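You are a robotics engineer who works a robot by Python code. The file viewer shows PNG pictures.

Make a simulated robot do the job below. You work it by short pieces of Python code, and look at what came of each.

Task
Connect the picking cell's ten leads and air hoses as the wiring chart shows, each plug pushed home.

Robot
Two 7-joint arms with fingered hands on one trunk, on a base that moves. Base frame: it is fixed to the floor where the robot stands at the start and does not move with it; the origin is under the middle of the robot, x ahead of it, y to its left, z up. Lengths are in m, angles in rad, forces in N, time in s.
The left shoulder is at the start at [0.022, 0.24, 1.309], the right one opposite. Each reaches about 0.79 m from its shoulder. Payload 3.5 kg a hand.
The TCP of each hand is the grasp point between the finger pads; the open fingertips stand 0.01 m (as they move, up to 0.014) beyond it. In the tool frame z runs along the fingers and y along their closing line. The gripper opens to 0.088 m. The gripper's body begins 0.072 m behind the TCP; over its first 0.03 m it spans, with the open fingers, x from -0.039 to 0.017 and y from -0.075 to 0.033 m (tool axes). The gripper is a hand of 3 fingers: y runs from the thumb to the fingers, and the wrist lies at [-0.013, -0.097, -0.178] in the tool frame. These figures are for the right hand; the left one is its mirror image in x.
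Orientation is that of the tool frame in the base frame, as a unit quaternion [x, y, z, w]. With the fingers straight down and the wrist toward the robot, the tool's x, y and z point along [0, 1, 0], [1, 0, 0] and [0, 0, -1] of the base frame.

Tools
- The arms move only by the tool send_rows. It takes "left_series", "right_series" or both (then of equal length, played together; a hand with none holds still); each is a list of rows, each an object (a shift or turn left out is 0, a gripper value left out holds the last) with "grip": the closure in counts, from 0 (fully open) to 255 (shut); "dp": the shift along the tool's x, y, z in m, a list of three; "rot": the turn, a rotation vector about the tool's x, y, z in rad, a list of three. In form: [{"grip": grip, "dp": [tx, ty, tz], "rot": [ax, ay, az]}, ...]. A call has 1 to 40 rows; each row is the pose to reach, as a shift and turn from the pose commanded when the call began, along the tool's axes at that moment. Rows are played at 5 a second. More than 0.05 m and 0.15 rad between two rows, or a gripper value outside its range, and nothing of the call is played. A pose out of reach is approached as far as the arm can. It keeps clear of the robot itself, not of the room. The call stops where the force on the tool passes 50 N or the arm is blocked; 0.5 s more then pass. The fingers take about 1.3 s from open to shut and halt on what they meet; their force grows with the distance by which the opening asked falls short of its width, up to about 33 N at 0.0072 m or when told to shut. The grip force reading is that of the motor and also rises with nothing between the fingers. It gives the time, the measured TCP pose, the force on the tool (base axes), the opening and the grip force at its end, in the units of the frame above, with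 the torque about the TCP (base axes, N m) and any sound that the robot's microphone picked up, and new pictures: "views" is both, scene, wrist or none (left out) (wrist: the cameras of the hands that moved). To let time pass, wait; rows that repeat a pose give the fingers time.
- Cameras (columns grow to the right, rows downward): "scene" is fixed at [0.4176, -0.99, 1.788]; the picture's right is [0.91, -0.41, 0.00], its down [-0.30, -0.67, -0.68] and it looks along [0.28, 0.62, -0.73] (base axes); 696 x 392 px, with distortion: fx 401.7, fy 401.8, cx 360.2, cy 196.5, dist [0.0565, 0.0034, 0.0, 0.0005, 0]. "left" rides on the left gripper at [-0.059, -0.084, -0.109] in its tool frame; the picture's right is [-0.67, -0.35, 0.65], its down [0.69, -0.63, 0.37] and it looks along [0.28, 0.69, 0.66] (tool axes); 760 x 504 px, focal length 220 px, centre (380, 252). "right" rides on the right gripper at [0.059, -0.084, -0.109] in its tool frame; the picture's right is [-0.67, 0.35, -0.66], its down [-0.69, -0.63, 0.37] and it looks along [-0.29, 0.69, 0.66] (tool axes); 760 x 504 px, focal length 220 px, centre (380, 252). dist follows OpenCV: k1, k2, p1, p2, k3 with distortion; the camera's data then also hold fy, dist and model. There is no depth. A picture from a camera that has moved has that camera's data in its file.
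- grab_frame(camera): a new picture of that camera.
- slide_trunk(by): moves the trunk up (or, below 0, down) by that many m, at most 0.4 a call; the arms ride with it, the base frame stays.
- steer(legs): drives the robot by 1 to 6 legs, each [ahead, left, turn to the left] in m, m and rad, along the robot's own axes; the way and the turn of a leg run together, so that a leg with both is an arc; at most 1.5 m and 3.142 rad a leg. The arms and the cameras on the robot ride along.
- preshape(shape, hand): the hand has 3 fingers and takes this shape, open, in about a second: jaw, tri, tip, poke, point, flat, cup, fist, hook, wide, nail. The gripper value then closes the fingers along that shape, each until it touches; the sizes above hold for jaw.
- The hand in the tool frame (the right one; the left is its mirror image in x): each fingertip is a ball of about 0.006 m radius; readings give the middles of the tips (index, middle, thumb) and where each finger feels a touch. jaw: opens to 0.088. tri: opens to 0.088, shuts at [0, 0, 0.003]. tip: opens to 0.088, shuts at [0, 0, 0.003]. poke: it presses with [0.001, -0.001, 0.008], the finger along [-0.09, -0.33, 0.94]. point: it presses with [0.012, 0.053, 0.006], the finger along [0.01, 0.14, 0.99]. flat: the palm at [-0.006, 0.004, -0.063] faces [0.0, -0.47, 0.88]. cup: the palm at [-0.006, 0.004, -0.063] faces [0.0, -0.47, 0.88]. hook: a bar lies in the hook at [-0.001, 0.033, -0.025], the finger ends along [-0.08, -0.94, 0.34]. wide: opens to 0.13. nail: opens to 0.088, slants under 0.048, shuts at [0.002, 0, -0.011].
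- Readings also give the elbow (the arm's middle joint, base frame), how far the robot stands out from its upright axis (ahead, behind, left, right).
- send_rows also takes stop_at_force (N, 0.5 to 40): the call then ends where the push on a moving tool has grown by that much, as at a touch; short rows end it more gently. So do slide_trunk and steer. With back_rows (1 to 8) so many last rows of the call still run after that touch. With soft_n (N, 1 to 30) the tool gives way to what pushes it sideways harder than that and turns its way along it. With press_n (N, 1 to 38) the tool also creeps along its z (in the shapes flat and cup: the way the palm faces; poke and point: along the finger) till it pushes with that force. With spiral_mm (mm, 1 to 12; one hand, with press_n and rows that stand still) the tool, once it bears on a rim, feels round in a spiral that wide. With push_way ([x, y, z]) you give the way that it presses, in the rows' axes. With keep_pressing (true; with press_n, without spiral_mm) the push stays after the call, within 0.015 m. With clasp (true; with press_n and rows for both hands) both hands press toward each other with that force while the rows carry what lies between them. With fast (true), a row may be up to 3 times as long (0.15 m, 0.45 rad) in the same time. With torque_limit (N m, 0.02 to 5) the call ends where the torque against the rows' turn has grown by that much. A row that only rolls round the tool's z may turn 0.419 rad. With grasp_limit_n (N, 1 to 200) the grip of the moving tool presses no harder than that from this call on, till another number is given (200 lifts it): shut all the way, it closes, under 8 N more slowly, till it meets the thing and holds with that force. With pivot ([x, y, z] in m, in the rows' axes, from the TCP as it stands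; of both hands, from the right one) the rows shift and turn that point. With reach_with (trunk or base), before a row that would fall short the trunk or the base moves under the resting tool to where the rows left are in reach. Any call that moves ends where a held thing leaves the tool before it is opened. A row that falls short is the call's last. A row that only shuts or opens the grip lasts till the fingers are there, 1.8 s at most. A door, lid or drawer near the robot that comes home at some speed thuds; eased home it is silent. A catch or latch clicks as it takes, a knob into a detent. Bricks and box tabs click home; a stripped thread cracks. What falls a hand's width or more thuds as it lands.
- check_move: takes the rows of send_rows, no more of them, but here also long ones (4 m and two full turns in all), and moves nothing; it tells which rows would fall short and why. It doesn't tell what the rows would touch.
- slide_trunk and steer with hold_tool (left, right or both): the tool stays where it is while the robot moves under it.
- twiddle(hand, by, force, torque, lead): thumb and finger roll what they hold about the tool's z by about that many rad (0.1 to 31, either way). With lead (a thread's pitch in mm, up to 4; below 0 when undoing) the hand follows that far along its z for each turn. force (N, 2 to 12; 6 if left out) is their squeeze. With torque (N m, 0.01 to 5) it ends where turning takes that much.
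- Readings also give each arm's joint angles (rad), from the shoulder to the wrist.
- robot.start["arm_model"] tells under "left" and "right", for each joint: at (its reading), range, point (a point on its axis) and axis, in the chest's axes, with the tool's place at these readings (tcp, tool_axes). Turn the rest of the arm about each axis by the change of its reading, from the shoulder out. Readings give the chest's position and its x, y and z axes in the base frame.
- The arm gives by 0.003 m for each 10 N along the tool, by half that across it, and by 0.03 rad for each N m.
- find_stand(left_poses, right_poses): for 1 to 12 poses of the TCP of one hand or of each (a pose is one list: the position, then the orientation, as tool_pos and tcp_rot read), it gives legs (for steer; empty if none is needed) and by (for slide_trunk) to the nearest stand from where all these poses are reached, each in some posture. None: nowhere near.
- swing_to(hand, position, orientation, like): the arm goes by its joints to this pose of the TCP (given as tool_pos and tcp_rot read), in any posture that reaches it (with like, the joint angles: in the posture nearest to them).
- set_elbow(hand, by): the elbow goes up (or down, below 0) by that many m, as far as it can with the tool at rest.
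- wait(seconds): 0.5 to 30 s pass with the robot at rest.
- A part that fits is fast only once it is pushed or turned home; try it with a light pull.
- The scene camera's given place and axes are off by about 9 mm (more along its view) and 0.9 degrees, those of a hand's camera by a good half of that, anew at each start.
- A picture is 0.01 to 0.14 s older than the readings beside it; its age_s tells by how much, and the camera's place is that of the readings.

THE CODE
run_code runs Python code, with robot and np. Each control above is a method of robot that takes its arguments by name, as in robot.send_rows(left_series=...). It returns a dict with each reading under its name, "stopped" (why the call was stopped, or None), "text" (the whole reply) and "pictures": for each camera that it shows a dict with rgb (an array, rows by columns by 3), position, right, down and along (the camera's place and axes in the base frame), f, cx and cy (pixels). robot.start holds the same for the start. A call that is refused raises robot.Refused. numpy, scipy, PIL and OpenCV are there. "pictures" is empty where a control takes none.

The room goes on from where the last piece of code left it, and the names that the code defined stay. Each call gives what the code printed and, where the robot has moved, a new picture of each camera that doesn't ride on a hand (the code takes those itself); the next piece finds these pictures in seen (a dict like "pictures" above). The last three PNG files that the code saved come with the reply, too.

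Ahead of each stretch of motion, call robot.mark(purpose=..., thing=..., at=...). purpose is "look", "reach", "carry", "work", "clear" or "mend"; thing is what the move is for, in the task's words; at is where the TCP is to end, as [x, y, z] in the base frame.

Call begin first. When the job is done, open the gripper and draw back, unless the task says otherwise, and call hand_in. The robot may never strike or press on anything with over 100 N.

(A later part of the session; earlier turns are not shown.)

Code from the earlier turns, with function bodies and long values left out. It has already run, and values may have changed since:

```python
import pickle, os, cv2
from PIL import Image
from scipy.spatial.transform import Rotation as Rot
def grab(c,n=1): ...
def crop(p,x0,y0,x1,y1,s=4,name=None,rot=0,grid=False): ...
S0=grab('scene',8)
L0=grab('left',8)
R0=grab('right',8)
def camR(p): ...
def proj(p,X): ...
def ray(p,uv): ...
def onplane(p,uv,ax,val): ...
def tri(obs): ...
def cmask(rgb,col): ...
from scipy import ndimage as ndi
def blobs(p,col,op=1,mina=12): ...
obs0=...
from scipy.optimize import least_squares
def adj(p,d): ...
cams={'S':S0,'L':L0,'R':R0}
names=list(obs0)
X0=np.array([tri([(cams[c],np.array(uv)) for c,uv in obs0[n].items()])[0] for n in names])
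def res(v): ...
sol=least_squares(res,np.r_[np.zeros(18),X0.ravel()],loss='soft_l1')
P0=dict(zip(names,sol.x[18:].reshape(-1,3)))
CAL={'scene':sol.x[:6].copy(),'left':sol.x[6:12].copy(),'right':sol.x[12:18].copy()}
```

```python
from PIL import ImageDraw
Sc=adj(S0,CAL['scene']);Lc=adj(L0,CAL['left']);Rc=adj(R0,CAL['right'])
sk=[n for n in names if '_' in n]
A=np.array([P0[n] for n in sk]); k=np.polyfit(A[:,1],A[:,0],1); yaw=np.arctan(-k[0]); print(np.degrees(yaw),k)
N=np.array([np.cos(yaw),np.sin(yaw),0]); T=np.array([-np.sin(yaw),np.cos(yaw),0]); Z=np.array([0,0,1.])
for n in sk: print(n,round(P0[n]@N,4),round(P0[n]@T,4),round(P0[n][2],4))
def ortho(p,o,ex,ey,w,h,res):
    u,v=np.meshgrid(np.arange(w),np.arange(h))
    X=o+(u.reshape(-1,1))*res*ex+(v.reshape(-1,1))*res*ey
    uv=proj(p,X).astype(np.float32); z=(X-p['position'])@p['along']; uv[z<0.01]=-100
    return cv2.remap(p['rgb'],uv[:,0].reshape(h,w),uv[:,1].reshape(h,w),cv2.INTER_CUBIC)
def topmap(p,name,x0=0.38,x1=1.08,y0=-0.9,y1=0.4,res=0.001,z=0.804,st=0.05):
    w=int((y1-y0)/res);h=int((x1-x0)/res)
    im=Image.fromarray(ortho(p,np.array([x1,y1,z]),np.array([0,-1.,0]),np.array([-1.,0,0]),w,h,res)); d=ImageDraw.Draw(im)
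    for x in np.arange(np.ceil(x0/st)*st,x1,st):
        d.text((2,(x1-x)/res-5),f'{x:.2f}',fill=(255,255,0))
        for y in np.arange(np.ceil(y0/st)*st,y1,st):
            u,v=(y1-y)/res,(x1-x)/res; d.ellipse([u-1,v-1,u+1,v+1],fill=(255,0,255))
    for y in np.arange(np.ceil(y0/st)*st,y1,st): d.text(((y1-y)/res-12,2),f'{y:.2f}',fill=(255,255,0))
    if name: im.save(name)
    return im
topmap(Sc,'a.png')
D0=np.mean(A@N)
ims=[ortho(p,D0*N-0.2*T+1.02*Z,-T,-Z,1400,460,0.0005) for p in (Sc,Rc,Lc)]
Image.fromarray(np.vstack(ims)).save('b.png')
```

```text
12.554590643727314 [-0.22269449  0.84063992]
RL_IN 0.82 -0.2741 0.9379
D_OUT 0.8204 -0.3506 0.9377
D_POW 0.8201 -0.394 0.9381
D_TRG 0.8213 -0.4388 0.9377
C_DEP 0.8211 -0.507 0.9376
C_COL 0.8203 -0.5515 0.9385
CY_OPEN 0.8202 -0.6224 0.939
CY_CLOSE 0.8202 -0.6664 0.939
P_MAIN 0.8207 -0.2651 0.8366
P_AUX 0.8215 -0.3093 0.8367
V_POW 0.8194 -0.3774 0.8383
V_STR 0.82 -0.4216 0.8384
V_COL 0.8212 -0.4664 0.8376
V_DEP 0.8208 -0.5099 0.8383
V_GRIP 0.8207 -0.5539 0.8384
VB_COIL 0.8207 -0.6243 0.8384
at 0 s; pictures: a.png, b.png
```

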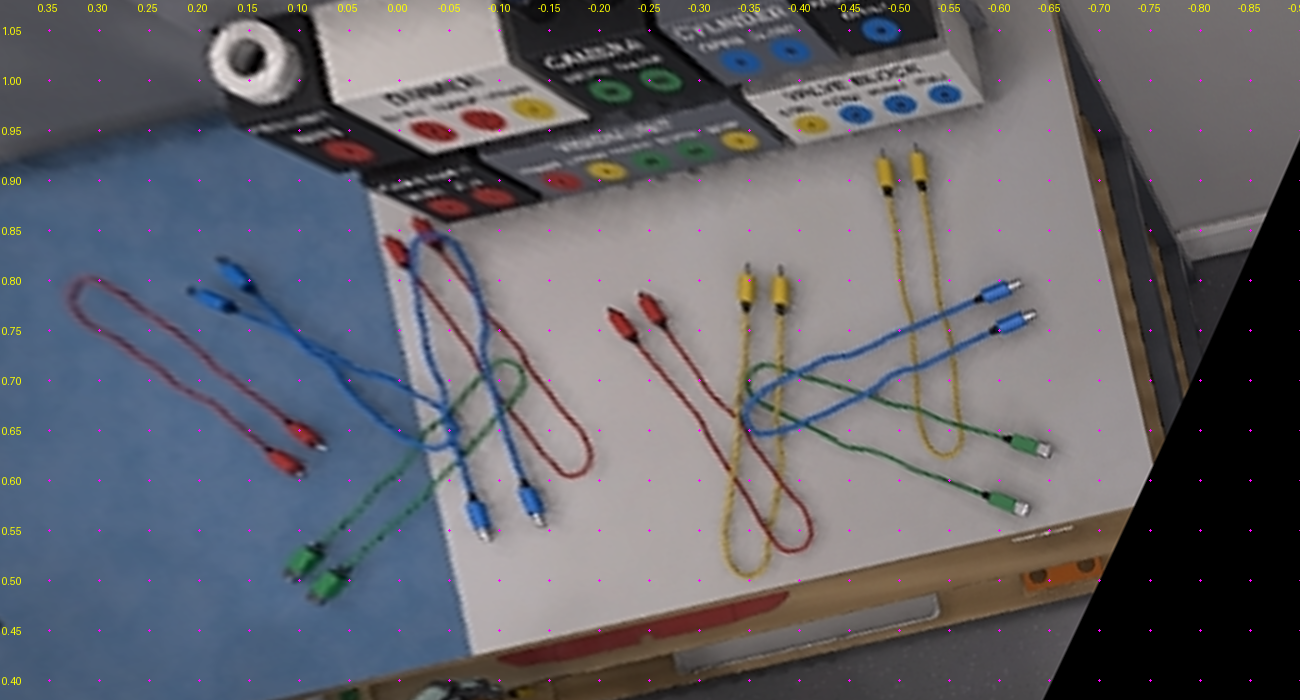

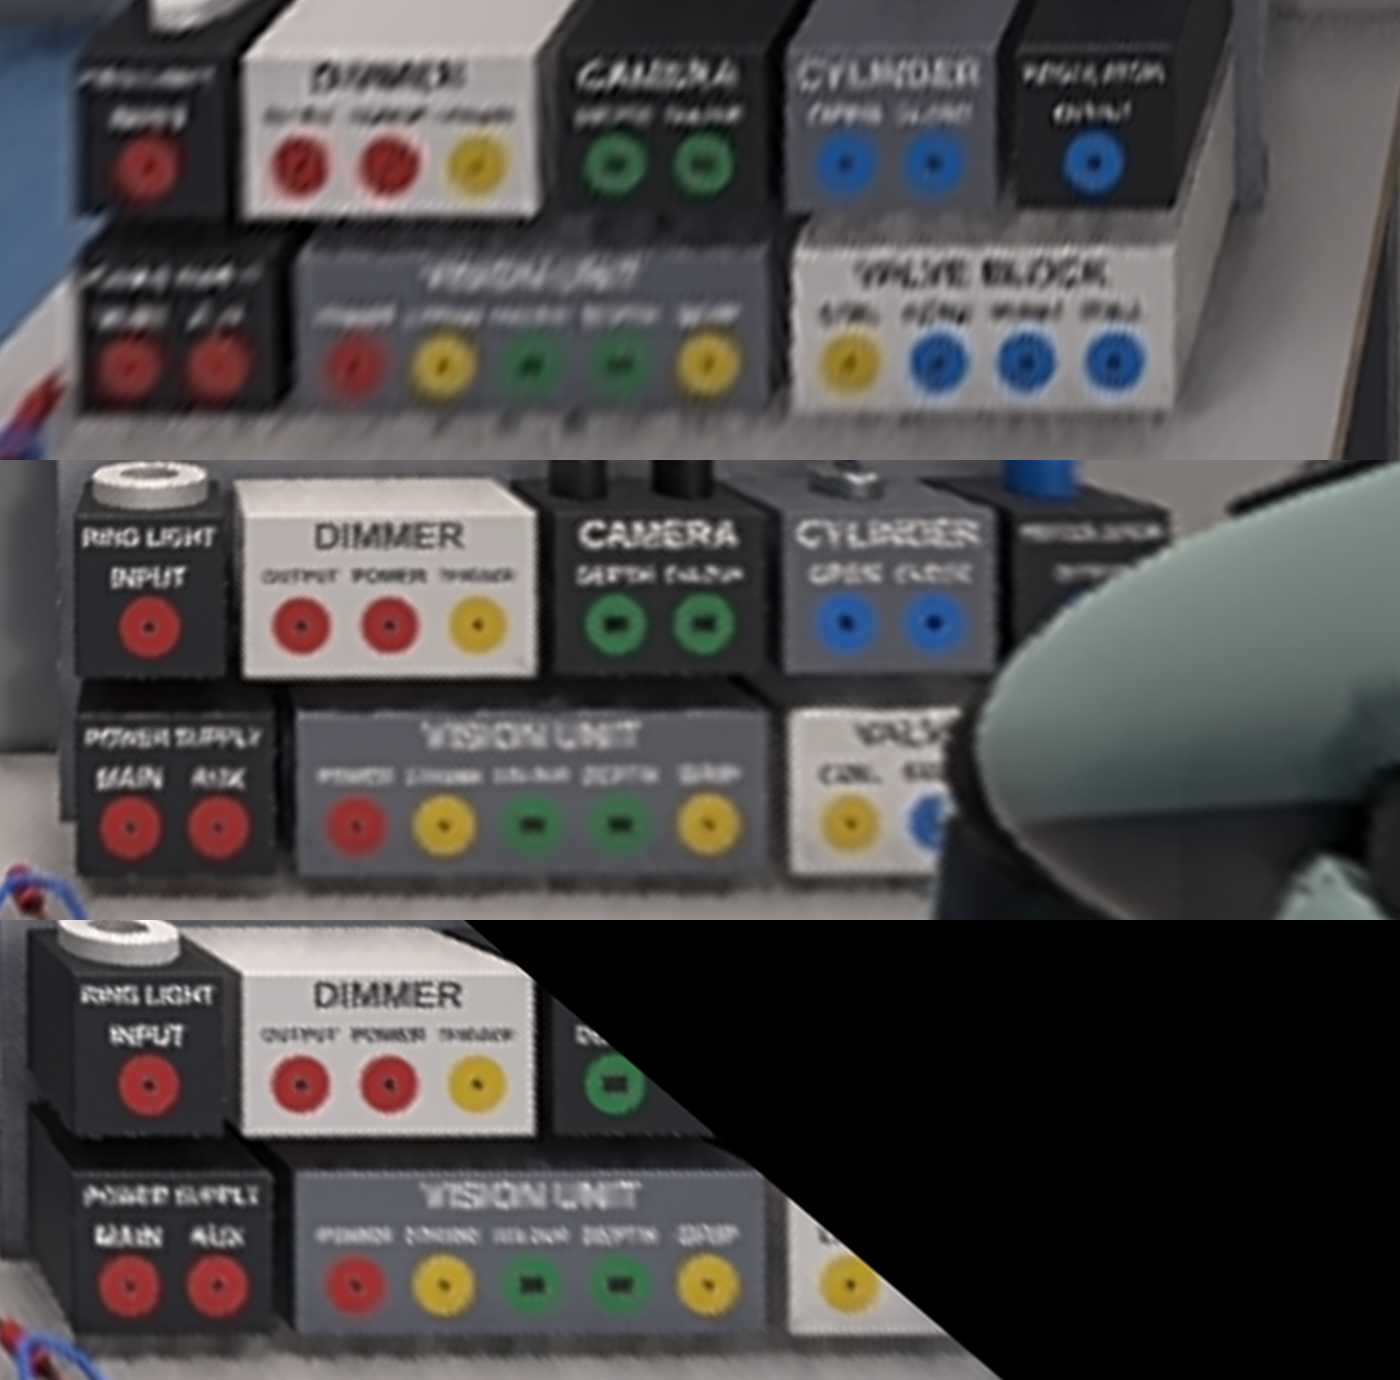

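```python
def toolR(hand,ang,tilt):
    """tool orientation for a level plug pointing at heading ang; fingers lean forward by tilt"""
    d=np.array([np.cos(ang),np.sin(ang),0]); l=np.cross(Z,d)
    z=-Z*np.cos(tilt)+d*np.sin(tilt); y=l if hand=='right' else -l
    return np.c_[np.cross(y,z),y,z]
def pose(p,R): return list(map(float,p))+list(map(float,Rot.from_matrix(R).as_quat()))
for tilt in (20,35,50):
  for hand in ('left','right'):
    ps=[pose(P0[n]-0.02*N,toolR(hand,yaw,np.radians(tilt))) for n in ('V_COL','C_COL')]
    r=robot.find_stand(**{hand+'_poses':ps}); print(tilt,hand,r['text'])
a=topmap(Sc,None,x0=-0.3,x1=0.6,y0=-0.45,y1=0.45,z=0.0,res=0.002,st=0.1)
b=topmap(Sc,None,x0=-0.3,x1=0.6,y0=-0.45,y1=0.45,z=0.2,res=0.002,st=0.1)
c=topmap(Lc,None,x0=-0.3,x1=0.6,y0=-0.45,y1=0.45,z=0.2,res=0.002,st=0.1)
d=topmap(Rc,None,x0=-0.3,x1=0.6,y0=-0.45,y1=0.45,z=0.2,res=0.002,st=0.1)
Image.fromarray(np.vstack([np.hstack([a,b]),np.hstack([c,d])])).save('a.png')
```

```text
20 left legs: [[0.15, -0.15, 0.0], [0.0, 0.0, -1.047]]
by: -0.2
20 right legs: [[0.225, -0.3, 0.0], [0.0, 0.0, 0.262]]
by: -0.3
35 left legs: [[0.225, -0.45, 0.0]]
by: -0.3
35 right legs: [[0.225, -0.3, 0.0], [0.0, 0.0, 0.262]]
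by: -0.3
50 left legs: [[0.225, -0.45, 0.0]]
by: -0.2
50 right legs: [[0.225, -0.3, 0.0], [0.0, 0.0, 0.262]]
by: -0.2
at 0 s; pictures: scene, a.png
```

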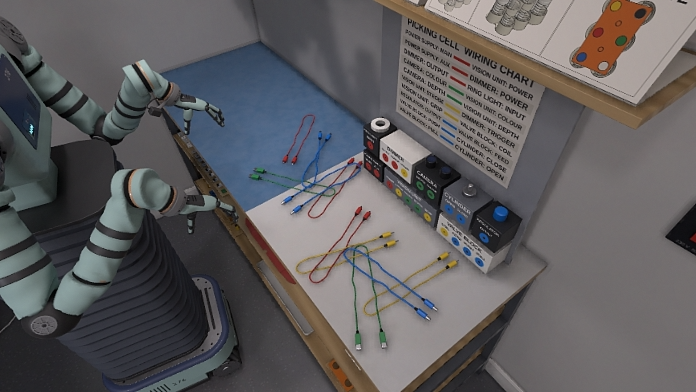

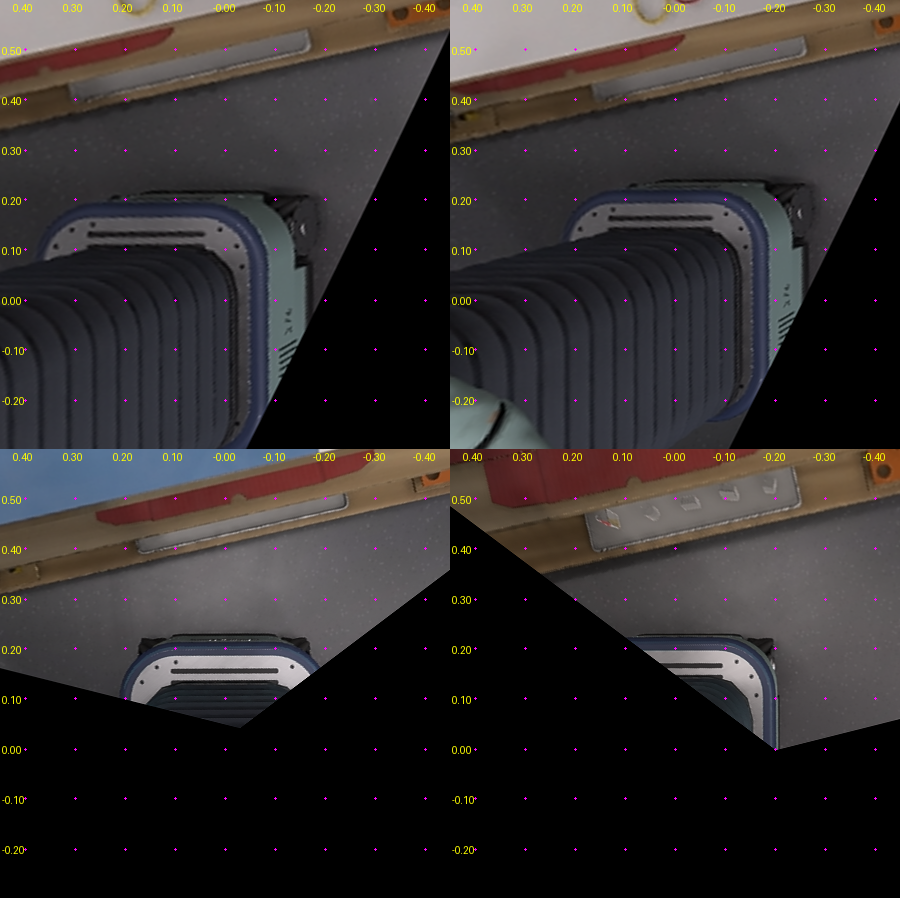

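```python
AM=robot.start['arm_model']
def rodr(a,t):
    K=np.array([[0,-a[2],a[1]],[a[2],0,-a[0]],[-a[1],a[0],0]]); return np.eye(3)+np.sin(t)*K+(1-np.cos(t))*K@K
MOD={}
for h in ('left','right'):
    m=AM[h]; ax=np.array(m['axis']); ax/=np.linalg.norm(ax,axis=1,keepdims=True)
    R0_=np.array(m['tool_axes']).T; u,s,vt=np.linalg.svd(R0_)
    MOD[h]=dict(at=np.array(m['at']),rng=np.array(m['range']),pt=np.array(m['point']),ax=ax,tcp=np.array(m['tcp']),R=u@vt)
def fk(h,q):
    m=MOD[h];R=np.eye(3);t=np.zeros(3);P=[];Ax=[]
    for i in range(7):
        P.append(R@m['pt'][i]+t);Ax.append(R@m['ax'][i])
        Ri=rodr(m['ax'][i],q[i]-m['at'][i]); t=t+R@(m['pt'][i]-Ri@m['pt'][i]); R=R@Ri
    return R@m['tcp']+t,R@m['R'],np.array(P),np.array(Ax)
def rv(R): return cv2.Rodrigues(R)[0].ravel()
def ik(h,p,R,q0,it=60,mar=0.05):
    q=np.array(q0,float);rg=MOD[h]['rng']
    for _ in range(it):
        x,Rx,P,Ax=fk(h,q); e=np.r_[p-x,0.25*rv(R@Rx.T)]
        if np.linalg.norm(e)<3e-4: break
        J=np.r_[np.cross(Ax,x-P).T,0.25*Ax.T]
        dq=J.T@np.linalg.solve(J@J.T+4e-4*np.eye(6),e)
        lock=((q+dq<rg[:,0]+mar)&(dq<0))|((q+dq>rg[:,1]-mar)&(dq>0))
        if lock.any():
            J=J*(~lock); dq=J.T@np.linalg.solve(J@J.T+4e-4*np.eye(6),e)
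        dq*=min(1,0.3/max(1e-9,np.abs(dq).max())); q=np.clip(q+dq,rg[:,0]+mar,rg[:,1]-mar)
    return q,np.linalg.norm(e)
def chest(n,t,hd,z):
    Rz=rodr(Z,hd); C=Rz@np.array(robot.start['chest axes']).T
    return n*N+t*T+Rz@np.array([-0.0252,0,0])+z*Z,C
def follow(h,ch,q,p1,R1,n=12):
    c,C=ch; p1c=C.T@(p1-c);R1c=C.T@R1; x,Rx,_,_=fk(h,q); w=rv(R1c@Rx.T)
    for s in np.linspace(0,1,n+1)[1:]:
        q,e=ik(h,x+(p1c-x)*s,cv2.Rodrigues(w*s)[0]@Rx,q,it=25)
    return q,e
import time;t0=time.time()
for zc in (1.2,1.1,1.0):
  for tilt in (20,30,40):
    ch=chest(0.14,0,yaw,zc); s=''
    for zz in (0.838,0.938):
      s+=' | '
      for dt in np.arange(0.2,-0.51,-0.1):
        q,e=follow('right',ch,MOD['right']['at'],0.80*N+dt*T+zz*Z,toolR('right',yaw,np.radians(tilt)))
        s+=f'{e*1000:4.0f}'
    print(zc,tilt,s)
print(time.time()-t0)
```

```text
1.2 20  |   98  61  36  21  28  36  61  99 |   80  37  11   0   1  17  44  81
1.2 30  |   84  42  15   1   3  19  47  84 |   58  20   0   0   0   0  28  62
1.2 40  |   73  29   0   0   0   3  32  70 |   43   0   0   0   0   0   7  49
1.1 20  |   80  37  11   0   1  17  44  81 |   67  35   3   0   0   8  35  72
1.1 30  |   58  20   0   0   0   0  28  62 |   46   6   0   0   0   0  16  61
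1.1 40  |   43   0   0   0   0   0   7  49 |   29   0   0   0   0   0   0  37
1.0 20  |   67  35   3   0   0   8  35  72 |   69  36   8   0   0  13  40  77
1.0 30  |   46   6   0   0   0   0  16  61 |   48  10   0   0   0   0  19  64
1.0 40  |   29   0   0   0   0   0   0  37 |   39   0   0   0   0   0   0  39
5.061650037765503
at 0 s; pictures: none, as the robot has not moved
```

```python
ST=dict(robot.start); LOG=[]
def upd(r):
    global ST
    for k,v in r.items():
        if k not in('pictures',): ST[k]=v
    return r
def W(n,t,z): return n*N+t*T+z*Z
def ntz(p): p=np.asarray(p); return np.array([p@N,p@T,p[2]])
def tp(h): return np.array(ST[h+'_tool_pos']),Rot.from_quat(ST[h+'_tcp_rot']).as_matrix()
def show(hs=('left','right')):
    for h in hs:
        p,R=tp(h); print(h,'ntz',ntz(p).round(4),'F',ntz(ST[h+'_ft_force']).round(1),'w',ST[h+'_width'],'gf',ST[h+'_gripper_force'],'elb',ntz(ST[h+'_elbow']).round(2),'q',np.round(ST[h+'_joint angles'],2))
    b=ST['robot x, y, heading']; print('base',ntz([b[0],b[1],0])[:2].round(3),round(np.degrees(b[2]),1),'chest z',ST['chest position'][2],'t',ST['clock'],'stopped',ST['stopped'])
def drive(n,t,hd=None,**kw):
    hd=yaw if hd is None else hd
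    x,y,th=ST['robot x, y, heading']; g=W(n,t,0)[:2]-np.array([x,y]); c,s=np.cos(th),np.sin(th)
    d=np.array([c*g[0]+s*g[1],-s*g[0]+c*g[1]]); w=hd-th
    if abs(w)>1e-3:
        M=np.array([[np.sin(w),-(1-np.cos(w))],[1-np.cos(w),np.sin(w)]])/w; d=np.linalg.solve(M,d)
    return upd(robot.steer(legs=[[float(d[0]),float(d[1]),float(w)]],**kw))
robot.mark(purpose='reach',thing='yellow lead plug',at=[float(v) for v in P0['Y1b']])
r=drive(0.135,-0.48); print(r['text']); show()
S1=grab('scene',4);L1=grab('left',4);R1=grab('right',4)
Image.fromarray(L1['rgb']).save('a.png');Image.fromarray(R1['rgb']).save('b.png')
```

```text
clock: 3.4
left_tool_pos: [0.6115, -0.2923, 1.0524]
left_tcp_rot: [0.628, 0.779, -0.001, -0.003]
left_ft_force: [1.0, -0.3, -1.0]
left_ft_torque: [-0.02, 0.0, -0.01]
left_width: 0.0874
left_gripper_force: 0.1
left_shape: jaw
left_fingertips: [[-0.0043, 0.0493, 0.0021], [0.0098, 0.0497, 0.0029], [0.0001, -0.0496, 0.0006]]
left_joint angles: [0.356, -0.058, -0.454, 2.136, 0.674, -2.41, 1.356]
left_elbow: [0.3229, -0.2112, 1.0302]
right_tool_pos: [0.6352, -0.6516, 1.0336]
right_tcp_rot: [0.627, 0.779, 0.0, -0.003]
right_ft_force: [-0.6, 0.1, -0.5]
right_ft_torque: [-0.01, -0.01, -0.01]
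right_width: 0.0877
right_gripper_force: 0.0
right_shape: jaw
right_fingertips: [[0.0052, 0.0491, 0.0027], [-0.0097, 0.0497, 0.0035], [0.0, -0.0491, 0.0009]]
right_joint angles: [-0.024, 0.546, 0.042, 2.419, 1.133, -2.04, 1.056]
right_elbow: [0.3473, -0.8207, 1.051]
trunk travel left (down, up): [-0.382, 0.073]
robot x, y, heading: [0.2362, -0.4391, 0.216]
stands out: [0.464, 0.254, 0.299, 0.471]
chest position: [0.21, -0.4463, 1.3073]
chest axes: [[0.9768, 0.2134, -0.0168], [-0.2134, 0.977, 0.0019], [0.0169, 0.0018, 0.9999]]
left ntz [ 0.5333 -0.4182  1.0524] F [ 0.9 -0.5 -1. ] w 0.0874 gf 0.1 elb [ 0.27 -0.28  1.03] q [ 0.36 -0.06 -0.45  2.14  0.67 -2.41  1.36]
right ntz [ 0.4784 -0.7741  1.0336] F [-0.6  0.2 -0.5] w 0.0877 gf 0.0 elb [ 0.16 -0.88  1.05] q [-0.02  0.55  0.04  2.42  1.13 -2.04  1.06]
base [ 0.135 -0.48 ] 12.4 chest z 1.3073 t 3.4 stopped None
at 3 s; pictures: scene, a.png, b.png
```

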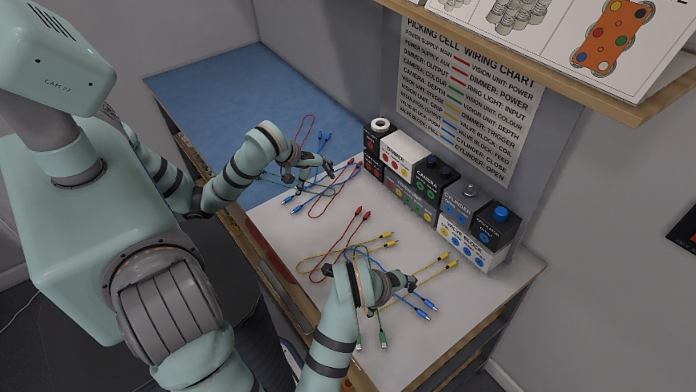

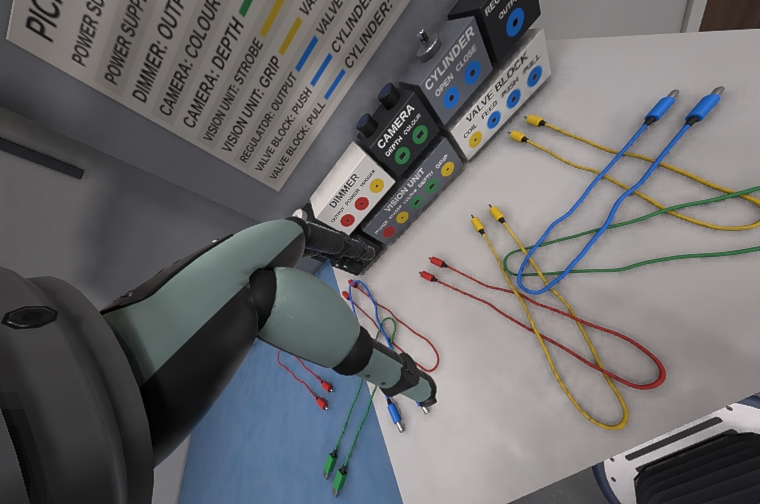

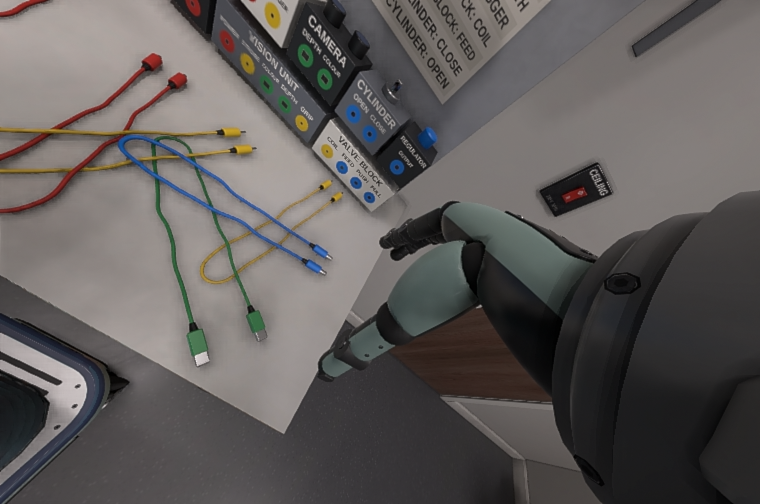

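```python
SOCK={n:P0[n].copy() for n in sk}
for n,t,z in [('VB_FEED',-0.668,0.838),('VB_PUSH',-0.712,0.838),('VB_PULL',-0.756,0.838),('REG',-0.746,0.938)]: SOCK[n]=W(0.8205,t,z)
COL=dict(RL_IN='r',D_OUT='r',D_POW='r',D_TRG='y',C_DEP='g',C_COL='g',CY_OPEN='b',CY_CLOSE='b',REG='b',P_MAIN='r',P_AUX='r',V_POW='r',V_STR='y',V_COL='g',V_DEP='g',V_GRIP='y',VB_COIL='y',VB_FEED='b',VB_PUSH='b',VB_PULL='b')
def cscore(rgb,col):
    a=rgb.astype(np.float32);R_,G,B=a[...,0],a[...,1],a[...,2]
    return {'r':R_-(G+B)/2,'y':(R_+G)/2-B,'g':G-(R_+B)/2,'b':B-R_}[col]
def cal(c,p): return adj(p,CAL[c])
def detect(pc,n,dbg=False):
    X=SOCK[n]; uv=proj(pc,X)[0]; H,Wd=pc['rgb'].shape[:2]
    if (X-pc['position'])@pc['along']<0.03: return None
    cs=proj(pc,np.array([X+0.019*(a*T+b*Z) for a,b in((1,0),(-1,0),(0,1),(0,-1))]))
    if cs.min()<1 or cs[:,0].max()>Wd-2 or cs[:,1].max()>H-2: return None
    res=0.00025;s=240
    im=ortho(pc,X+T*res*s/2+Z*res*s/2,-T,-Z,s,s,res); sc=cscore(im,COL[n])
    yy,xx=np.mgrid[-70:71,-70:71];rr=np.hypot(xx,yy);k=((rr<58)&(rr>25))*1.0;k/=k.sum();k2=((rr>62)&(rr<70))*1.0;k-=k2/k2.sum()
    m=cv2.filter2D(sc,-1,k.astype(np.float32))[80:160,80:160];j,i=np.unravel_index(m.argmax(),m.shape)
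    if m.max()<12: return None
    c=np.array([i+80.,j+80.]);an=np.linspace(0,2*np.pi,72,endpoint=False);rs=np.arange(36,84,1.)
    for it in range(3):
        pr=ndi.map_coordinates(sc,[c[1]+np.outer(np.sin(an),rs),c[0]+np.outer(np.cos(an),rs)],order=1,mode='nearest')
        hi=np.median(pr[:,:10]);lo=np.median(pr[:,-8:]); f=np.clip((pr-lo)/(hi-lo+1e-6),0,1)
        e=rs[0]+f.sum(1); ok=(f[:,:8].mean(1)>0.6)&(f[:,-6:].mean(1)<0.35)
        if ok.sum()<50: return None
        Am=np.c_[np.ones(72),np.cos(an),np.sin(an),np.cos(2*an),np.sin(2*an)]; w=np.linalg.lstsq(Am[ok],e[ok],rcond=None)[0]; c+=w[1:3]
    rms=np.std((e-Am@w)[ok])
    if rms>2.2 or not 52<w[0]<67 or np.hypot(w[3],w[4])>4.5: return None
    Xn=X-T*(c[0]-s/2)*res-Z*(c[1]-s/2)*res
    return proj(pc,Xn)[0],Xn,w[0]*res,rms,ok.sum()
VIEWS=[]; USED=set()
def addview(c,p):
    pc=cal(c,p);o={}
    for n in SOCK:
        if n in USED: continue
        d=detect(pc,n)
        if d is not None and d[4]>=66: o[n]=d[0]
    q={k:v for k,v in p.items() if k!='rgb'}
    VIEWS.append((c,q,o)); return len(o)
for c,p in [('scene',S0),('left',L0),('right',R0),('left',L1),('right',R1)]: print(c,addview(c,p))
SN=list(SOCK)
def bundle(verbose=True):
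    cn=['scene','left','right']; nv=len(VIEWS)
    def unpack(v):
        d0,dy,z0,z1=v[18:22]; ts=v[22:42]
        return np.array([W(d0+dy*(t+0.5),t,z1 if SOCK[n][2]>0.89 else z0) for n,t in zip(SN,ts)])
    def res(v):
        X=unpack(v);r=[]
        for i,(c,p,o) in enumerate(VIEWS):
            if not o: continue
            k=cn.index(c); dv=v[42+6*i:48+6*i]
            q=adj(p,v[6*k:6*k+6]+dv); idx=[SN.index(n) for n in o]
            r.append(((proj(q,X[idx])-np.array(list(o.values())))/0.25).ravel())
        r.append(v[:6]/np.array([.005,.005,.008,.009,.009,.009]))
        r.append(v[6:18]/np.tile([.003,.003,.004,.006,.006,.006],2))
        r.append(v[42:]/np.tile([.0003]*3+[.001]*3,nv))
        return np.concatenate(r)
    v0=np.r_[CAL['scene'],CAL['left'],CAL['right'],0.8205,0,0.838,0.938,[SOCK[n]@T for n in SN],np.zeros(6*nv)]
    s=least_squares(res,v0,loss='soft_l1',x_scale=0.001)
    for k,c in enumerate(cn): CAL[c]=s.x[6*k:6*k+6].copy()
    for n,x in zip(SN,unpack(s.x)): SOCK[n]=x
    if verbose:
        print('rms',np.sqrt(np.mean(s.fun**2)).round(2),'panel',s.x[18:22].round(4));print(s.x[:18].reshape(3,6).round(4))
        print({n:round(float(SOCK[n]@T),4) for n in SN})
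    return s
s=bundle(); print(s.x[42:].reshape(-1,6).round(4))
def ntop(p,n0,n1,t0,t1,res=0.0005,z=0.807,st=0.02):
    w=int((t1-t0)/res);h=int((n1-n0)/res)
    im=Image.fromarray(ortho(p,W(n1,t1,z),-T,-N,w,h,res)); d=ImageDraw.Draw(im)
    for x in np.arange(np.ceil(n0/st)*st,n1,st):
        d.text((2,(n1-x)/res-5),f'{x:.2f}',fill=(255,255,0))
        for y in np.arange(np.ceil(t0/st)*st,t1,st):
            u,v=(t1-y)/res,(n1-x)/res; d.point([u,v],fill=(255,0,255)); d.point([u+1,v],fill=(255,0,255))
    for y in np.arange(np.ceil(t0/st)*st,t1,st): d.text(((t1-y)/res-12,2),f'{y:.2f}',fill=(255,255,0))
    return im
Image.fromarray(np.vstack([ntop(cal('left',L1),0.62,0.82,-0.86,-0.34,0.0004),ntop(cal('right',R1),0.62,0.82,-0.86,-0.34,0.0004)])).save('a.png')
crop(R1,170,290,290,380,8,'b.png')
```

```text
scene 20
left 11
right 16
left 17
right 15
rms 0.33 panel [8.210e-01 8.000e-04 8.381e-01 9.380e-01]
[[-0.0005  0.0025 -0.0007 -0.006  -0.0005  0.0171]
 [-0.0006 -0.0034  0.0074  0.0047 -0.0015  0.0035]
 [-0.0002  0.0011 -0.0041  0.0033  0.0086  0.0024]]
{'RL_IN': -0.2768, 'D_OUT': -0.3526, 'D_POW': -0.3966, 'D_TRG': -0.4406, 'C_DEP': -0.5097, 'C_COL': -0.5538, 'CY_OPEN': -0.625, 'CY_CLOSE': -0.669, 'P_MAIN': -0.2671, 'P_AUX': -0.3111, 'V_POW': -0.3798, 'V_STR': -0.4239, 'V_COL': -0.4681, 'V_DEP': -0.5118, 'V_GRIP': -0.556, 'VB_COIL': -0.6271, 'VB_FEED': -0.6713, 'VB_PUSH': -0.7153, 'VB_PULL': -0.7597, 'REG': -0.7495}
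[[-0.      0.     -0.     -0.0001 -0.      0.0001]
 [-0.     -0.     -0.0001  0.0005  0.0001  0.0001]
 [ 0.     -0.     -0.0001  0.0001  0.0002  0.0005]
 [ 0.     -0.      0.0001 -0.0003 -0.0001 -0.    ]
 [-0.0001  0.      0.     -0.     -0.0001 -0.0004]]
at 3 s; pictures: a.png, b.png
```

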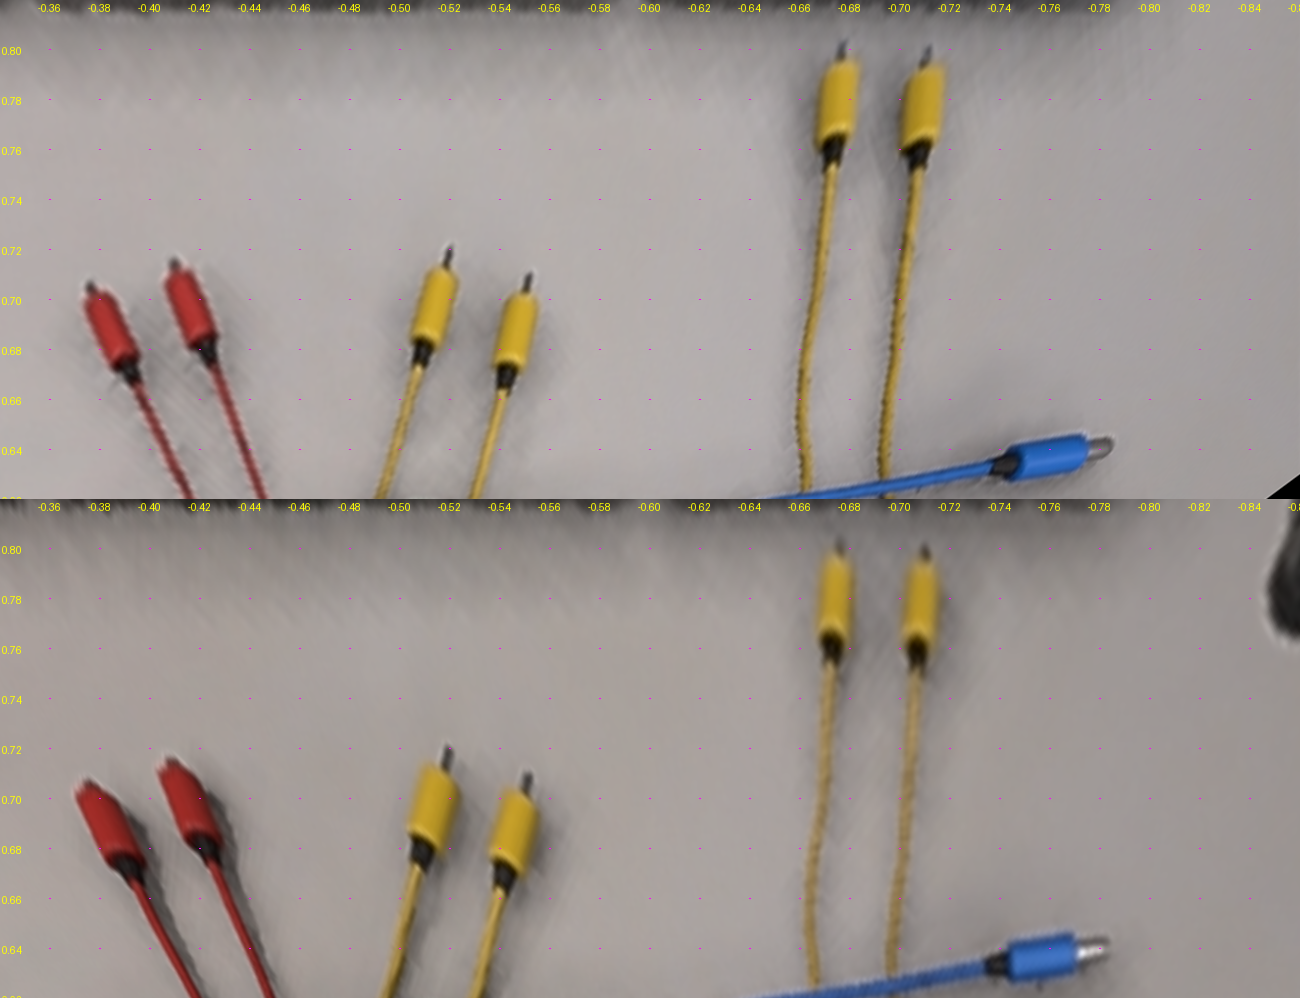

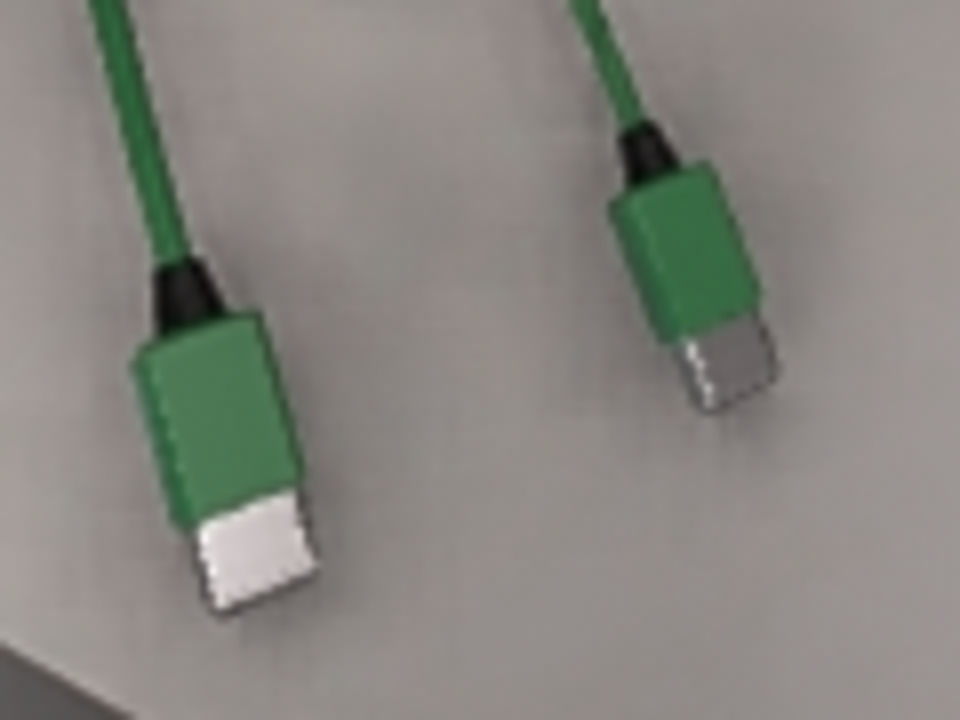

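```python
DIM={'r':dict(L=0.026,r=0.0062,pin=0.010,pr=0.002),'y':dict(L=0.026,r=0.0068,pin=0.012,pr=0.0017),'b':dict(L=0.026,r=0.007,pin=0.013,pr=0.0035),'g':dict(L=0.026,r=0.0085,h=0.005,pin=0.012,pr=0.006)}
def paxes(ang,pit=0.,roll=0.):
    d0=np.cos(ang)*N+np.sin(ang)*T; l=np.cross(Z,d0); d=d0*np.cos(pit)+Z*np.sin(pit); u=np.cross(d,l)
    return d,l*np.cos(roll)+u*np.sin(roll),u*np.cos(roll)-l*np.sin(roll)
def bodypts(col,c,ang,pit,dm,roll=0.):
    d,l,u=paxes(ang,pit,roll)
    if col=='g': ring=np.array([a*dm['r']*l+b*dm['h']*u for a,b in((1,1),(1,-1),(-1,-1),(-1,1))])
    else:
        an=np.linspace(0,2*np.pi,24,endpoint=False); ring=dm['r']*(np.outer(np.cos(an),l)+np.outer(np.sin(an),u))
    return np.vstack([c+d*dm['L']/2+ring,c-d*dm['L']/2+ring])
def sdpoly(uv,px):
    h=uv[cv2.convexHull(uv.astype(np.float32),returnPoints=False).ravel()]
    e=np.roll(h,-1,0)-h; nn=np.c_[e[:,1],-e[:,0]]; nn/=np.linalg.norm(nn,axis=1,keepdims=True)+1e-12
    if ((h.mean(0)-h[0])@nn[0])>0: nn=-nn
    return (px@nn.T-(h*nn).sum(1)).max(1)
def fitplug(col,c,ang,views,free='nta',pit=0.,dm=None,iters=2,name=None,dark=0.45):
    """c centre of the body (base frame), ang from the panel normal"""
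    dm=dict(dm or DIM[col]); par=dict(n=c@N,t=c@T,z=c[2],a=ang,p=pit,L=dm['L'],r=dm['r'],h=dm.get('h',0),o=0.)
    scl=dict(n=.001,t=.001,z=.001,a=.05,p=.05,L=.001,r=.0005,h=.0005,o=.05)
    def pts(pp): return bodypts(col,W(pp['n'],pp['t'],pp['z']),pp['a'],pp['p'],pp,pp['o'])
    for it in range(iters):
        data=[]
        for pc in views:
            uv=proj(pc,pts(par)); cc=W(par['n'],par['t'],par['z']); H,Wd=pc['rgb'].shape[:2]
            mpp=abs((cc-pc['position'])@pc['along'])/pc['f']; pad=max(2.5,(0.007 if it==0 else 0.004)/mpp)
            x0,y0=np.maximum(0,np.floor(uv.min(0)-pad)).astype(int);x1,y1=np.minimum([Wd-1,H-1],np.ceil(uv.max(0)+pad)).astype(int)
            if x1-x0<4 or y1-y0<4: continue
            yy,xx=np.mgrid[y0:y1+1,x0:x1+1];px=np.c_[xx.ravel(),yy.ravel()].astype(float); rgb=pc['rgb'][y0:y1+1,x0:x1+1].reshape(-1,3)
            sd=sdpoly(uv,px);k=sd<pad;px,rgb,sd=px[k],rgb[k],sd[k]
            sc=cscore(rgb,col); v=rgb.max(1).astype(float)
            if (sd<0).sum()<6: continue
            hi=np.percentile(sc[sd<0],65);lo=np.median(sc[sd>pad*0.6]); lo=min(lo,0.6*hi)
            m=np.clip((sc-lo)/(0.85*(hi-lo)+1e-6),0,1); vin=np.percentile(v[sd<0],70)
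            w=np.where((v<dark*vin)&(m<0.5),0.,1.)
            d=paxes(par['a'],par['p'])[0]; cab=proj(pc,cc-np.outer(np.linspace(dm['L']/2+0.003,dm['L']/2+0.03,20),d))
            w*=np.min(np.linalg.norm(px[:,None]-cab[None],axis=2),1)>0.003/mpp
            data.append((pc,px,m,w))
        p0=dict(par)
        def res(x):
            pp=dict(p0)
            for k_,xx in zip(free,x): pp[k_]=p0[k_]+xx*scl[k_]
            P=pts(pp); return np.concatenate([w*(1/(1+np.exp(np.clip(sdpoly(proj(pc,P),px)/0.45,-30,30)))-m) for pc,px,m,w in data]+[0.02*x])
        s=least_squares(res,np.zeros(len(free)),diff_step=None,jac=lambda x:np.array([(res(x+e)-res(x-e))/0.2 for e in 0.1*np.eye(len(x))]).T,loss='soft_l1',f_scale=0.3,max_nfev=30)
        for k_,xx in zip(free,s.x): par[k_]=p0[k_]+xx*scl[k_]
    par['c']=W(par['n'],par['t'],par['z']); par['col']=col; par['rms']=float(np.sqrt(np.mean(s.fun**2)))
    if name: overlay(par,views).save(name)
    return par
def overlay(par,views,size=420,extra=None,half=0.042):
    col=par['col'];ims=[];d,l,u=paxes(par['a'],par['p']);c=par['c']
    for pc in views:
        v=c-pc['position'];dist=np.linalg.norm(v);v/=dist;ex=np.cross(v,Z);ex/=np.linalg.norm(ex);ey=np.cross(v,ex);res=2*half/size
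        o=c-half*ex-half*ey; im=Image.fromarray(ortho(pc,o,ex,ey,size,size,res)); dr=ImageDraw.Draw(im)
        def pj(X):
            X=np.atleast_2d(X)-pc['position'];Y=pc['position']+X*(dist/(X@v))[:,None]-o; return np.c_[Y@ex,Y@ey]/res
        uv=pj(bodypts(col,c,par['a'],par['p'],par,par.get('o',0))); h=uv[cv2.convexHull(uv.astype(np.float32),returnPoints=False).ravel()]
        dr.line([tuple(x) for x in np.vstack([h,h[:1]])],fill=(0,255,255))
        for X in (c+d*(par['L']/2+DIM[col]['pin']),c-d*(par['L']/2+0.010)):
            x,y=pj(X)[0]; dr.ellipse([x-2,y-2,x+2,y+2],fill=(255,0,255))
        for X in (extra if extra is not None else []):
            x,y=pj(X)[0]; dr.ellipse([x-2,y-2,x+2,y+2],fill=(0,255,0))
        ims.append(np.array(im))
    return Image.fromarray(np.hstack(ims))
def pp_(par): return f"n {par['n']:.4f} t {par['t']:.4f} z {par['z']:.4f} a {np.degrees(par['a']):.1f} p {np.degrees(par['p']):.1f} L {par['L']:.4f} r {par['r']:.4f} h {par['h']:.4f} rms {par['rms']:.3f}"
V=[cal('left',L1),cal('right',R1),cal('scene',S0)];ims=[];PL={}
for nm,col,n,t,a in [('Y1a','y',0.698,-0.514,-14),('Y1b','y',0.688,-0.547,-13),('R3a','r',0.689,-0.384,25),('R3b','r',0.698,-0.417,22),('B3a','b',0.637,-0.758,-81),('B3b','b',0.607,-0.766,-84),('G2a','g',0.483,-0.748,-118),('G2b','g',0.431,-0.716,-122)]:
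    PL[nm]=fitplug(col,W(n,t,0.807),np.radians(a),V,free='ntzaLr'+('h' if col=='g' else ''),iters=3); print(nm,pp_(PL[nm])); ims.append(np.array(overlay(PL[nm],V,size=240)))
Image.fromarray(np.vstack([np.hstack(ims[i:i+2]) for i in range(0,8,2)])).save('a.png')
```

```text
Y1a n 0.6960 t -0.5135 z 0.8077 a -14.6 p 0.0 L 0.0230 r 0.0066 h 0.0000 rms 0.060
Y1b n 0.6858 t -0.5460 z 0.8083 a -13.4 p 0.0 L 0.0227 r 0.0066 h 0.0000 rms 0.064
R3a n 0.6881 t -0.3839 z 0.8078 a 24.8 p 0.0 L 0.0215 r 0.0065 h 0.0000 rms 0.078
R3b n 0.6968 t -0.4157 z 0.8077 a 21.3 p 0.0 L 0.0216 r 0.0065 h 0.0000 rms 0.078
B3a n 0.6361 t -0.7566 z 0.8081 a -80.6 p 0.0 L 0.0247 r 0.0067 h 0.0000 rms 0.070
B3b n 0.6027 t -0.7646 z 0.8080 a -79.1 p 0.0 L 0.0243 r 0.0067 h 0.0000 rms 0.073
G2a n 0.4806 t -0.7509 z 0.8089 a -120.0 p 0.0 L 0.0264 r 0.0080 h 0.0000 rms 0.086
G2b n 0.4294 t -0.7165 z 0.8102 a -123.1 p 0.0 L 0.0261 r 0.0074 h 0.0000 rms 0.076
at 3 s; pictures: a.png
```

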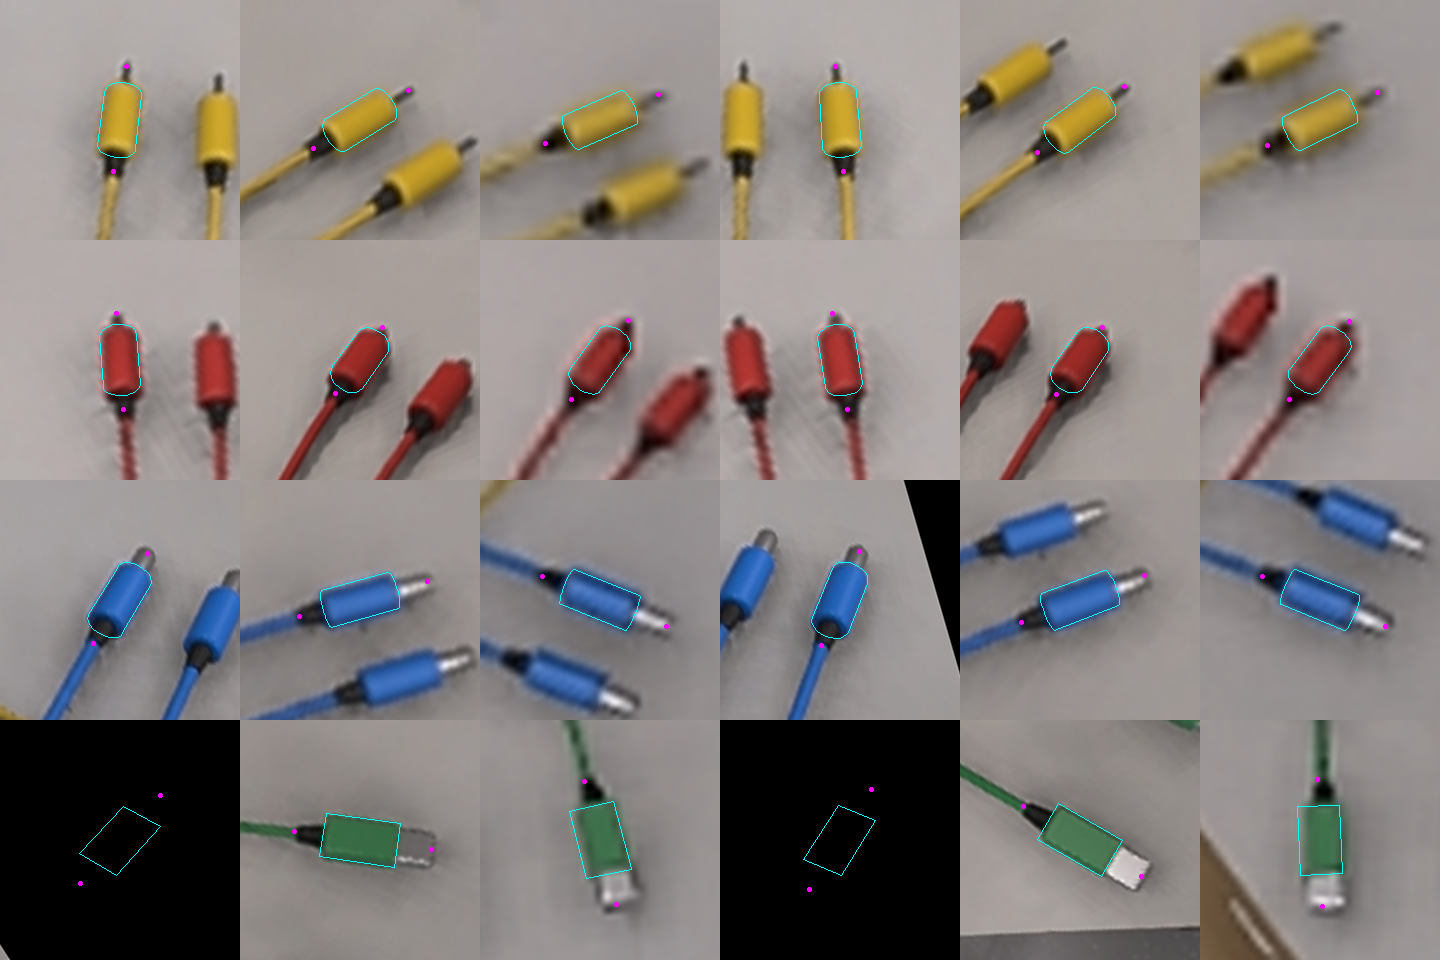

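```python
from scipy.interpolate import PchipInterpolator
DIM['y'].update(L=0.023,r=0.0065,pin=0.013);DIM['r'].update(L=0.022,r=0.0065,pin=0.011);DIM['b'].update(L=0.0245,r=0.0066,pin=0.015);DIM['g'].update(L=0.026,r=0.008,h=0.004,pin=0.012)
B0={h:toolR(h,0,0) for h in('left','right')}
def sR(h,s):  # state: n,t,z,ang,roll,tilt (degrees)
    return Rot.from_euler('ZXY',[np.radians(s[3])+yaw,np.radians(s[4]),-np.radians(s[5])]).as_matrix()@B0[h]
def state(h,p=None,R=None):
    if p is None: p,R=tp(h)
    a,ro,ti=np.degrees(Rot.from_matrix(R@B0[h].T).as_euler('ZXY')); a-=np.degrees(yaw); mid=-60 if h=='right' else 60
    a=(a-mid+180)%360-180+mid
    return np.r_[ntz(p),a,ro,-ti]
assert np.allclose(sR('right',[0,0,0,10,0,30]),toolR('right',yaw+np.radians(10),np.radians(30)))
def gcount(w): return int(np.clip(round(255*(1-w/0.088)),0,255))
def plan(h,keys,v=0.20,w=34,n=None):
    K=np.array([state(h)]+[np.array(k,float) for k in keys])
    dt=[max(np.linalg.norm(b[:3]-a[:3])/v,np.degrees(np.linalg.norm(rv(sR(h,a).T@sR(h,b))))/w,abs(b[3]-a[3])/w,1e-3) for a,b in zip(K[:-1],K[1:])]
    s=np.r_[0,np.cumsum(dt)]; 
    if len(K)>2:
        dK=np.zeros_like(K); pc=PchipInterpolator(s,K); dK=pc(s,1); dK[0]=(K[1]-K[0])/dt[0]; dK[-1]=(K[-1]-K[-2])/dt[-1]
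        from scipy.interpolate import CubicHermiteSpline
        f=CubicHermiteSpline(s,K,dK)
    else: f=PchipInterpolator(s,K)
    m=n or int(np.ceil(s[-1]*5))+2
    while True:
        sp=np.minimum(1,np.minimum(np.arange(1,m+1),np.arange(m,0,-1))/3.); u=np.cumsum(sp)/sp.sum()*s[-1]
        S=f(u); Sx=np.vstack([K[0],S])
        if np.linalg.norm(np.diff(Sx[:,:3],axis=0),axis=1).max()<0.048 and max(np.linalg.norm(rv(sR(h,a).T@sR(h,b))) for a,b in zip(Sx[:-1],Sx[1:]))<0.146: return S
        m+=1
def torows(h,S,grip=None):
    p,R=tp(h); rows=[]
    for i,s in enumerate(S):
        r={'dp':[float(x) for x in R.T@(W(*s[:3])-p)],'rot':[float(x) for x in Rot.from_matrix(R.T@sR(h,s)).as_rotvec()]}
        if grip is not None:
            g=grip[min(i,len(grip)-1)] if hasattr(grip,'__len__') else grip
            if g is not None: r['grip']=int(g)
        rows.append(r)
    return rows
def go(left=None,right=None,gl=None,gr=None,v=0.20,w=34,check=False,hold=0,**kw):
    ks={h:k for h,k in(('left',left),('right',right)) if k is not None}; g={'left':gl,'right':gr}
    S={h:plan(h,k,v,w) for h,k in ks.items()}; m=max(len(s) for s in S.values())
    S={h:(s if len(s)==m else plan(h,ks[h],v,w,n=m)) for h,s in S.items()}; m=max(len(s) for s in S.values())+hold
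    S={h:np.vstack([s]+[s[-1:]]*(m-len(s))) for h,s in S.items()}
    if check:
        st=int(np.ceil(m/40)); r=robot.check_move(**{h+'_series':torows(h,s[::-1][::st][::-1]) for h,s in S.items()}); print(m,'rows:',r['text']); return r
    for i in range(0,m,40):
        r=upd(robot.send_rows(**{h+'_series':torows(h,s[i:i+40],g[h] if not hasattr(g[h],'__len__') else list(g[h])[min(i,len(g[h])-1):]) for h,s in S.items()},**kw))
        if r['stopped']: break
    return r
def fl(p): return [round(float(x),4) for x in p]
r=upd(robot.slide_trunk(by=-0.16)); show(); print(ST['chest position'],ST['chest axes'])
print(state('left').round(3),state('right').round(3))
TILT=25
go(left=[[0.66,-0.35,0.885,15,0,TILT]],right=[[0.675,-0.543,0.855,-13.4,0,TILT]],check=True)
```

```text
left ntz [ 0.5302 -0.4177  0.8953] F [-0.5  0.7 -0.6] w 0.0874 gf 0.2 elb [ 0.3  -0.27  0.86] q [ 0.44 -0.02 -0.51  2.28  0.81 -2.62  1.56]
right ntz [ 0.4772 -0.7737  0.8581] F [-0.7  0.2  0.8] w 0.0877 gf 0.2 elb [ 0.17 -0.95  0.94] q [-0.04  0.87 -0.04  2.51  1.13 -1.83  1.25]
base [ 0.135 -0.48 ] 12.4 chest z 1.1459 t 5.9 stopped None
[0.2462, -0.4366, 1.1459] [[0.9669, 0.2114, -0.1432], [-0.2134, 0.977, 0.0011], [0.1401, 0.0295, 0.9897]]
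[ 0.53  -0.418  0.895 89.697  0.233  0.106] [  0.477  -0.774   0.858 -90.211  -2.756  -0.135]
14 rows: every row is in reach
left fingertips at the last pose, as now bent (base frame): [[0.74, -0.241, 0.88], [0.752, -0.236, 0.885], [0.698, -0.152, 0.883]]
right fingertips at the last pose, as now bent (base frame): [[0.774, -0.333, 0.85], [0.787, -0.332, 0.855], [0.777, -0.432, 0.853]]
at 6 s; pictures: scene
```

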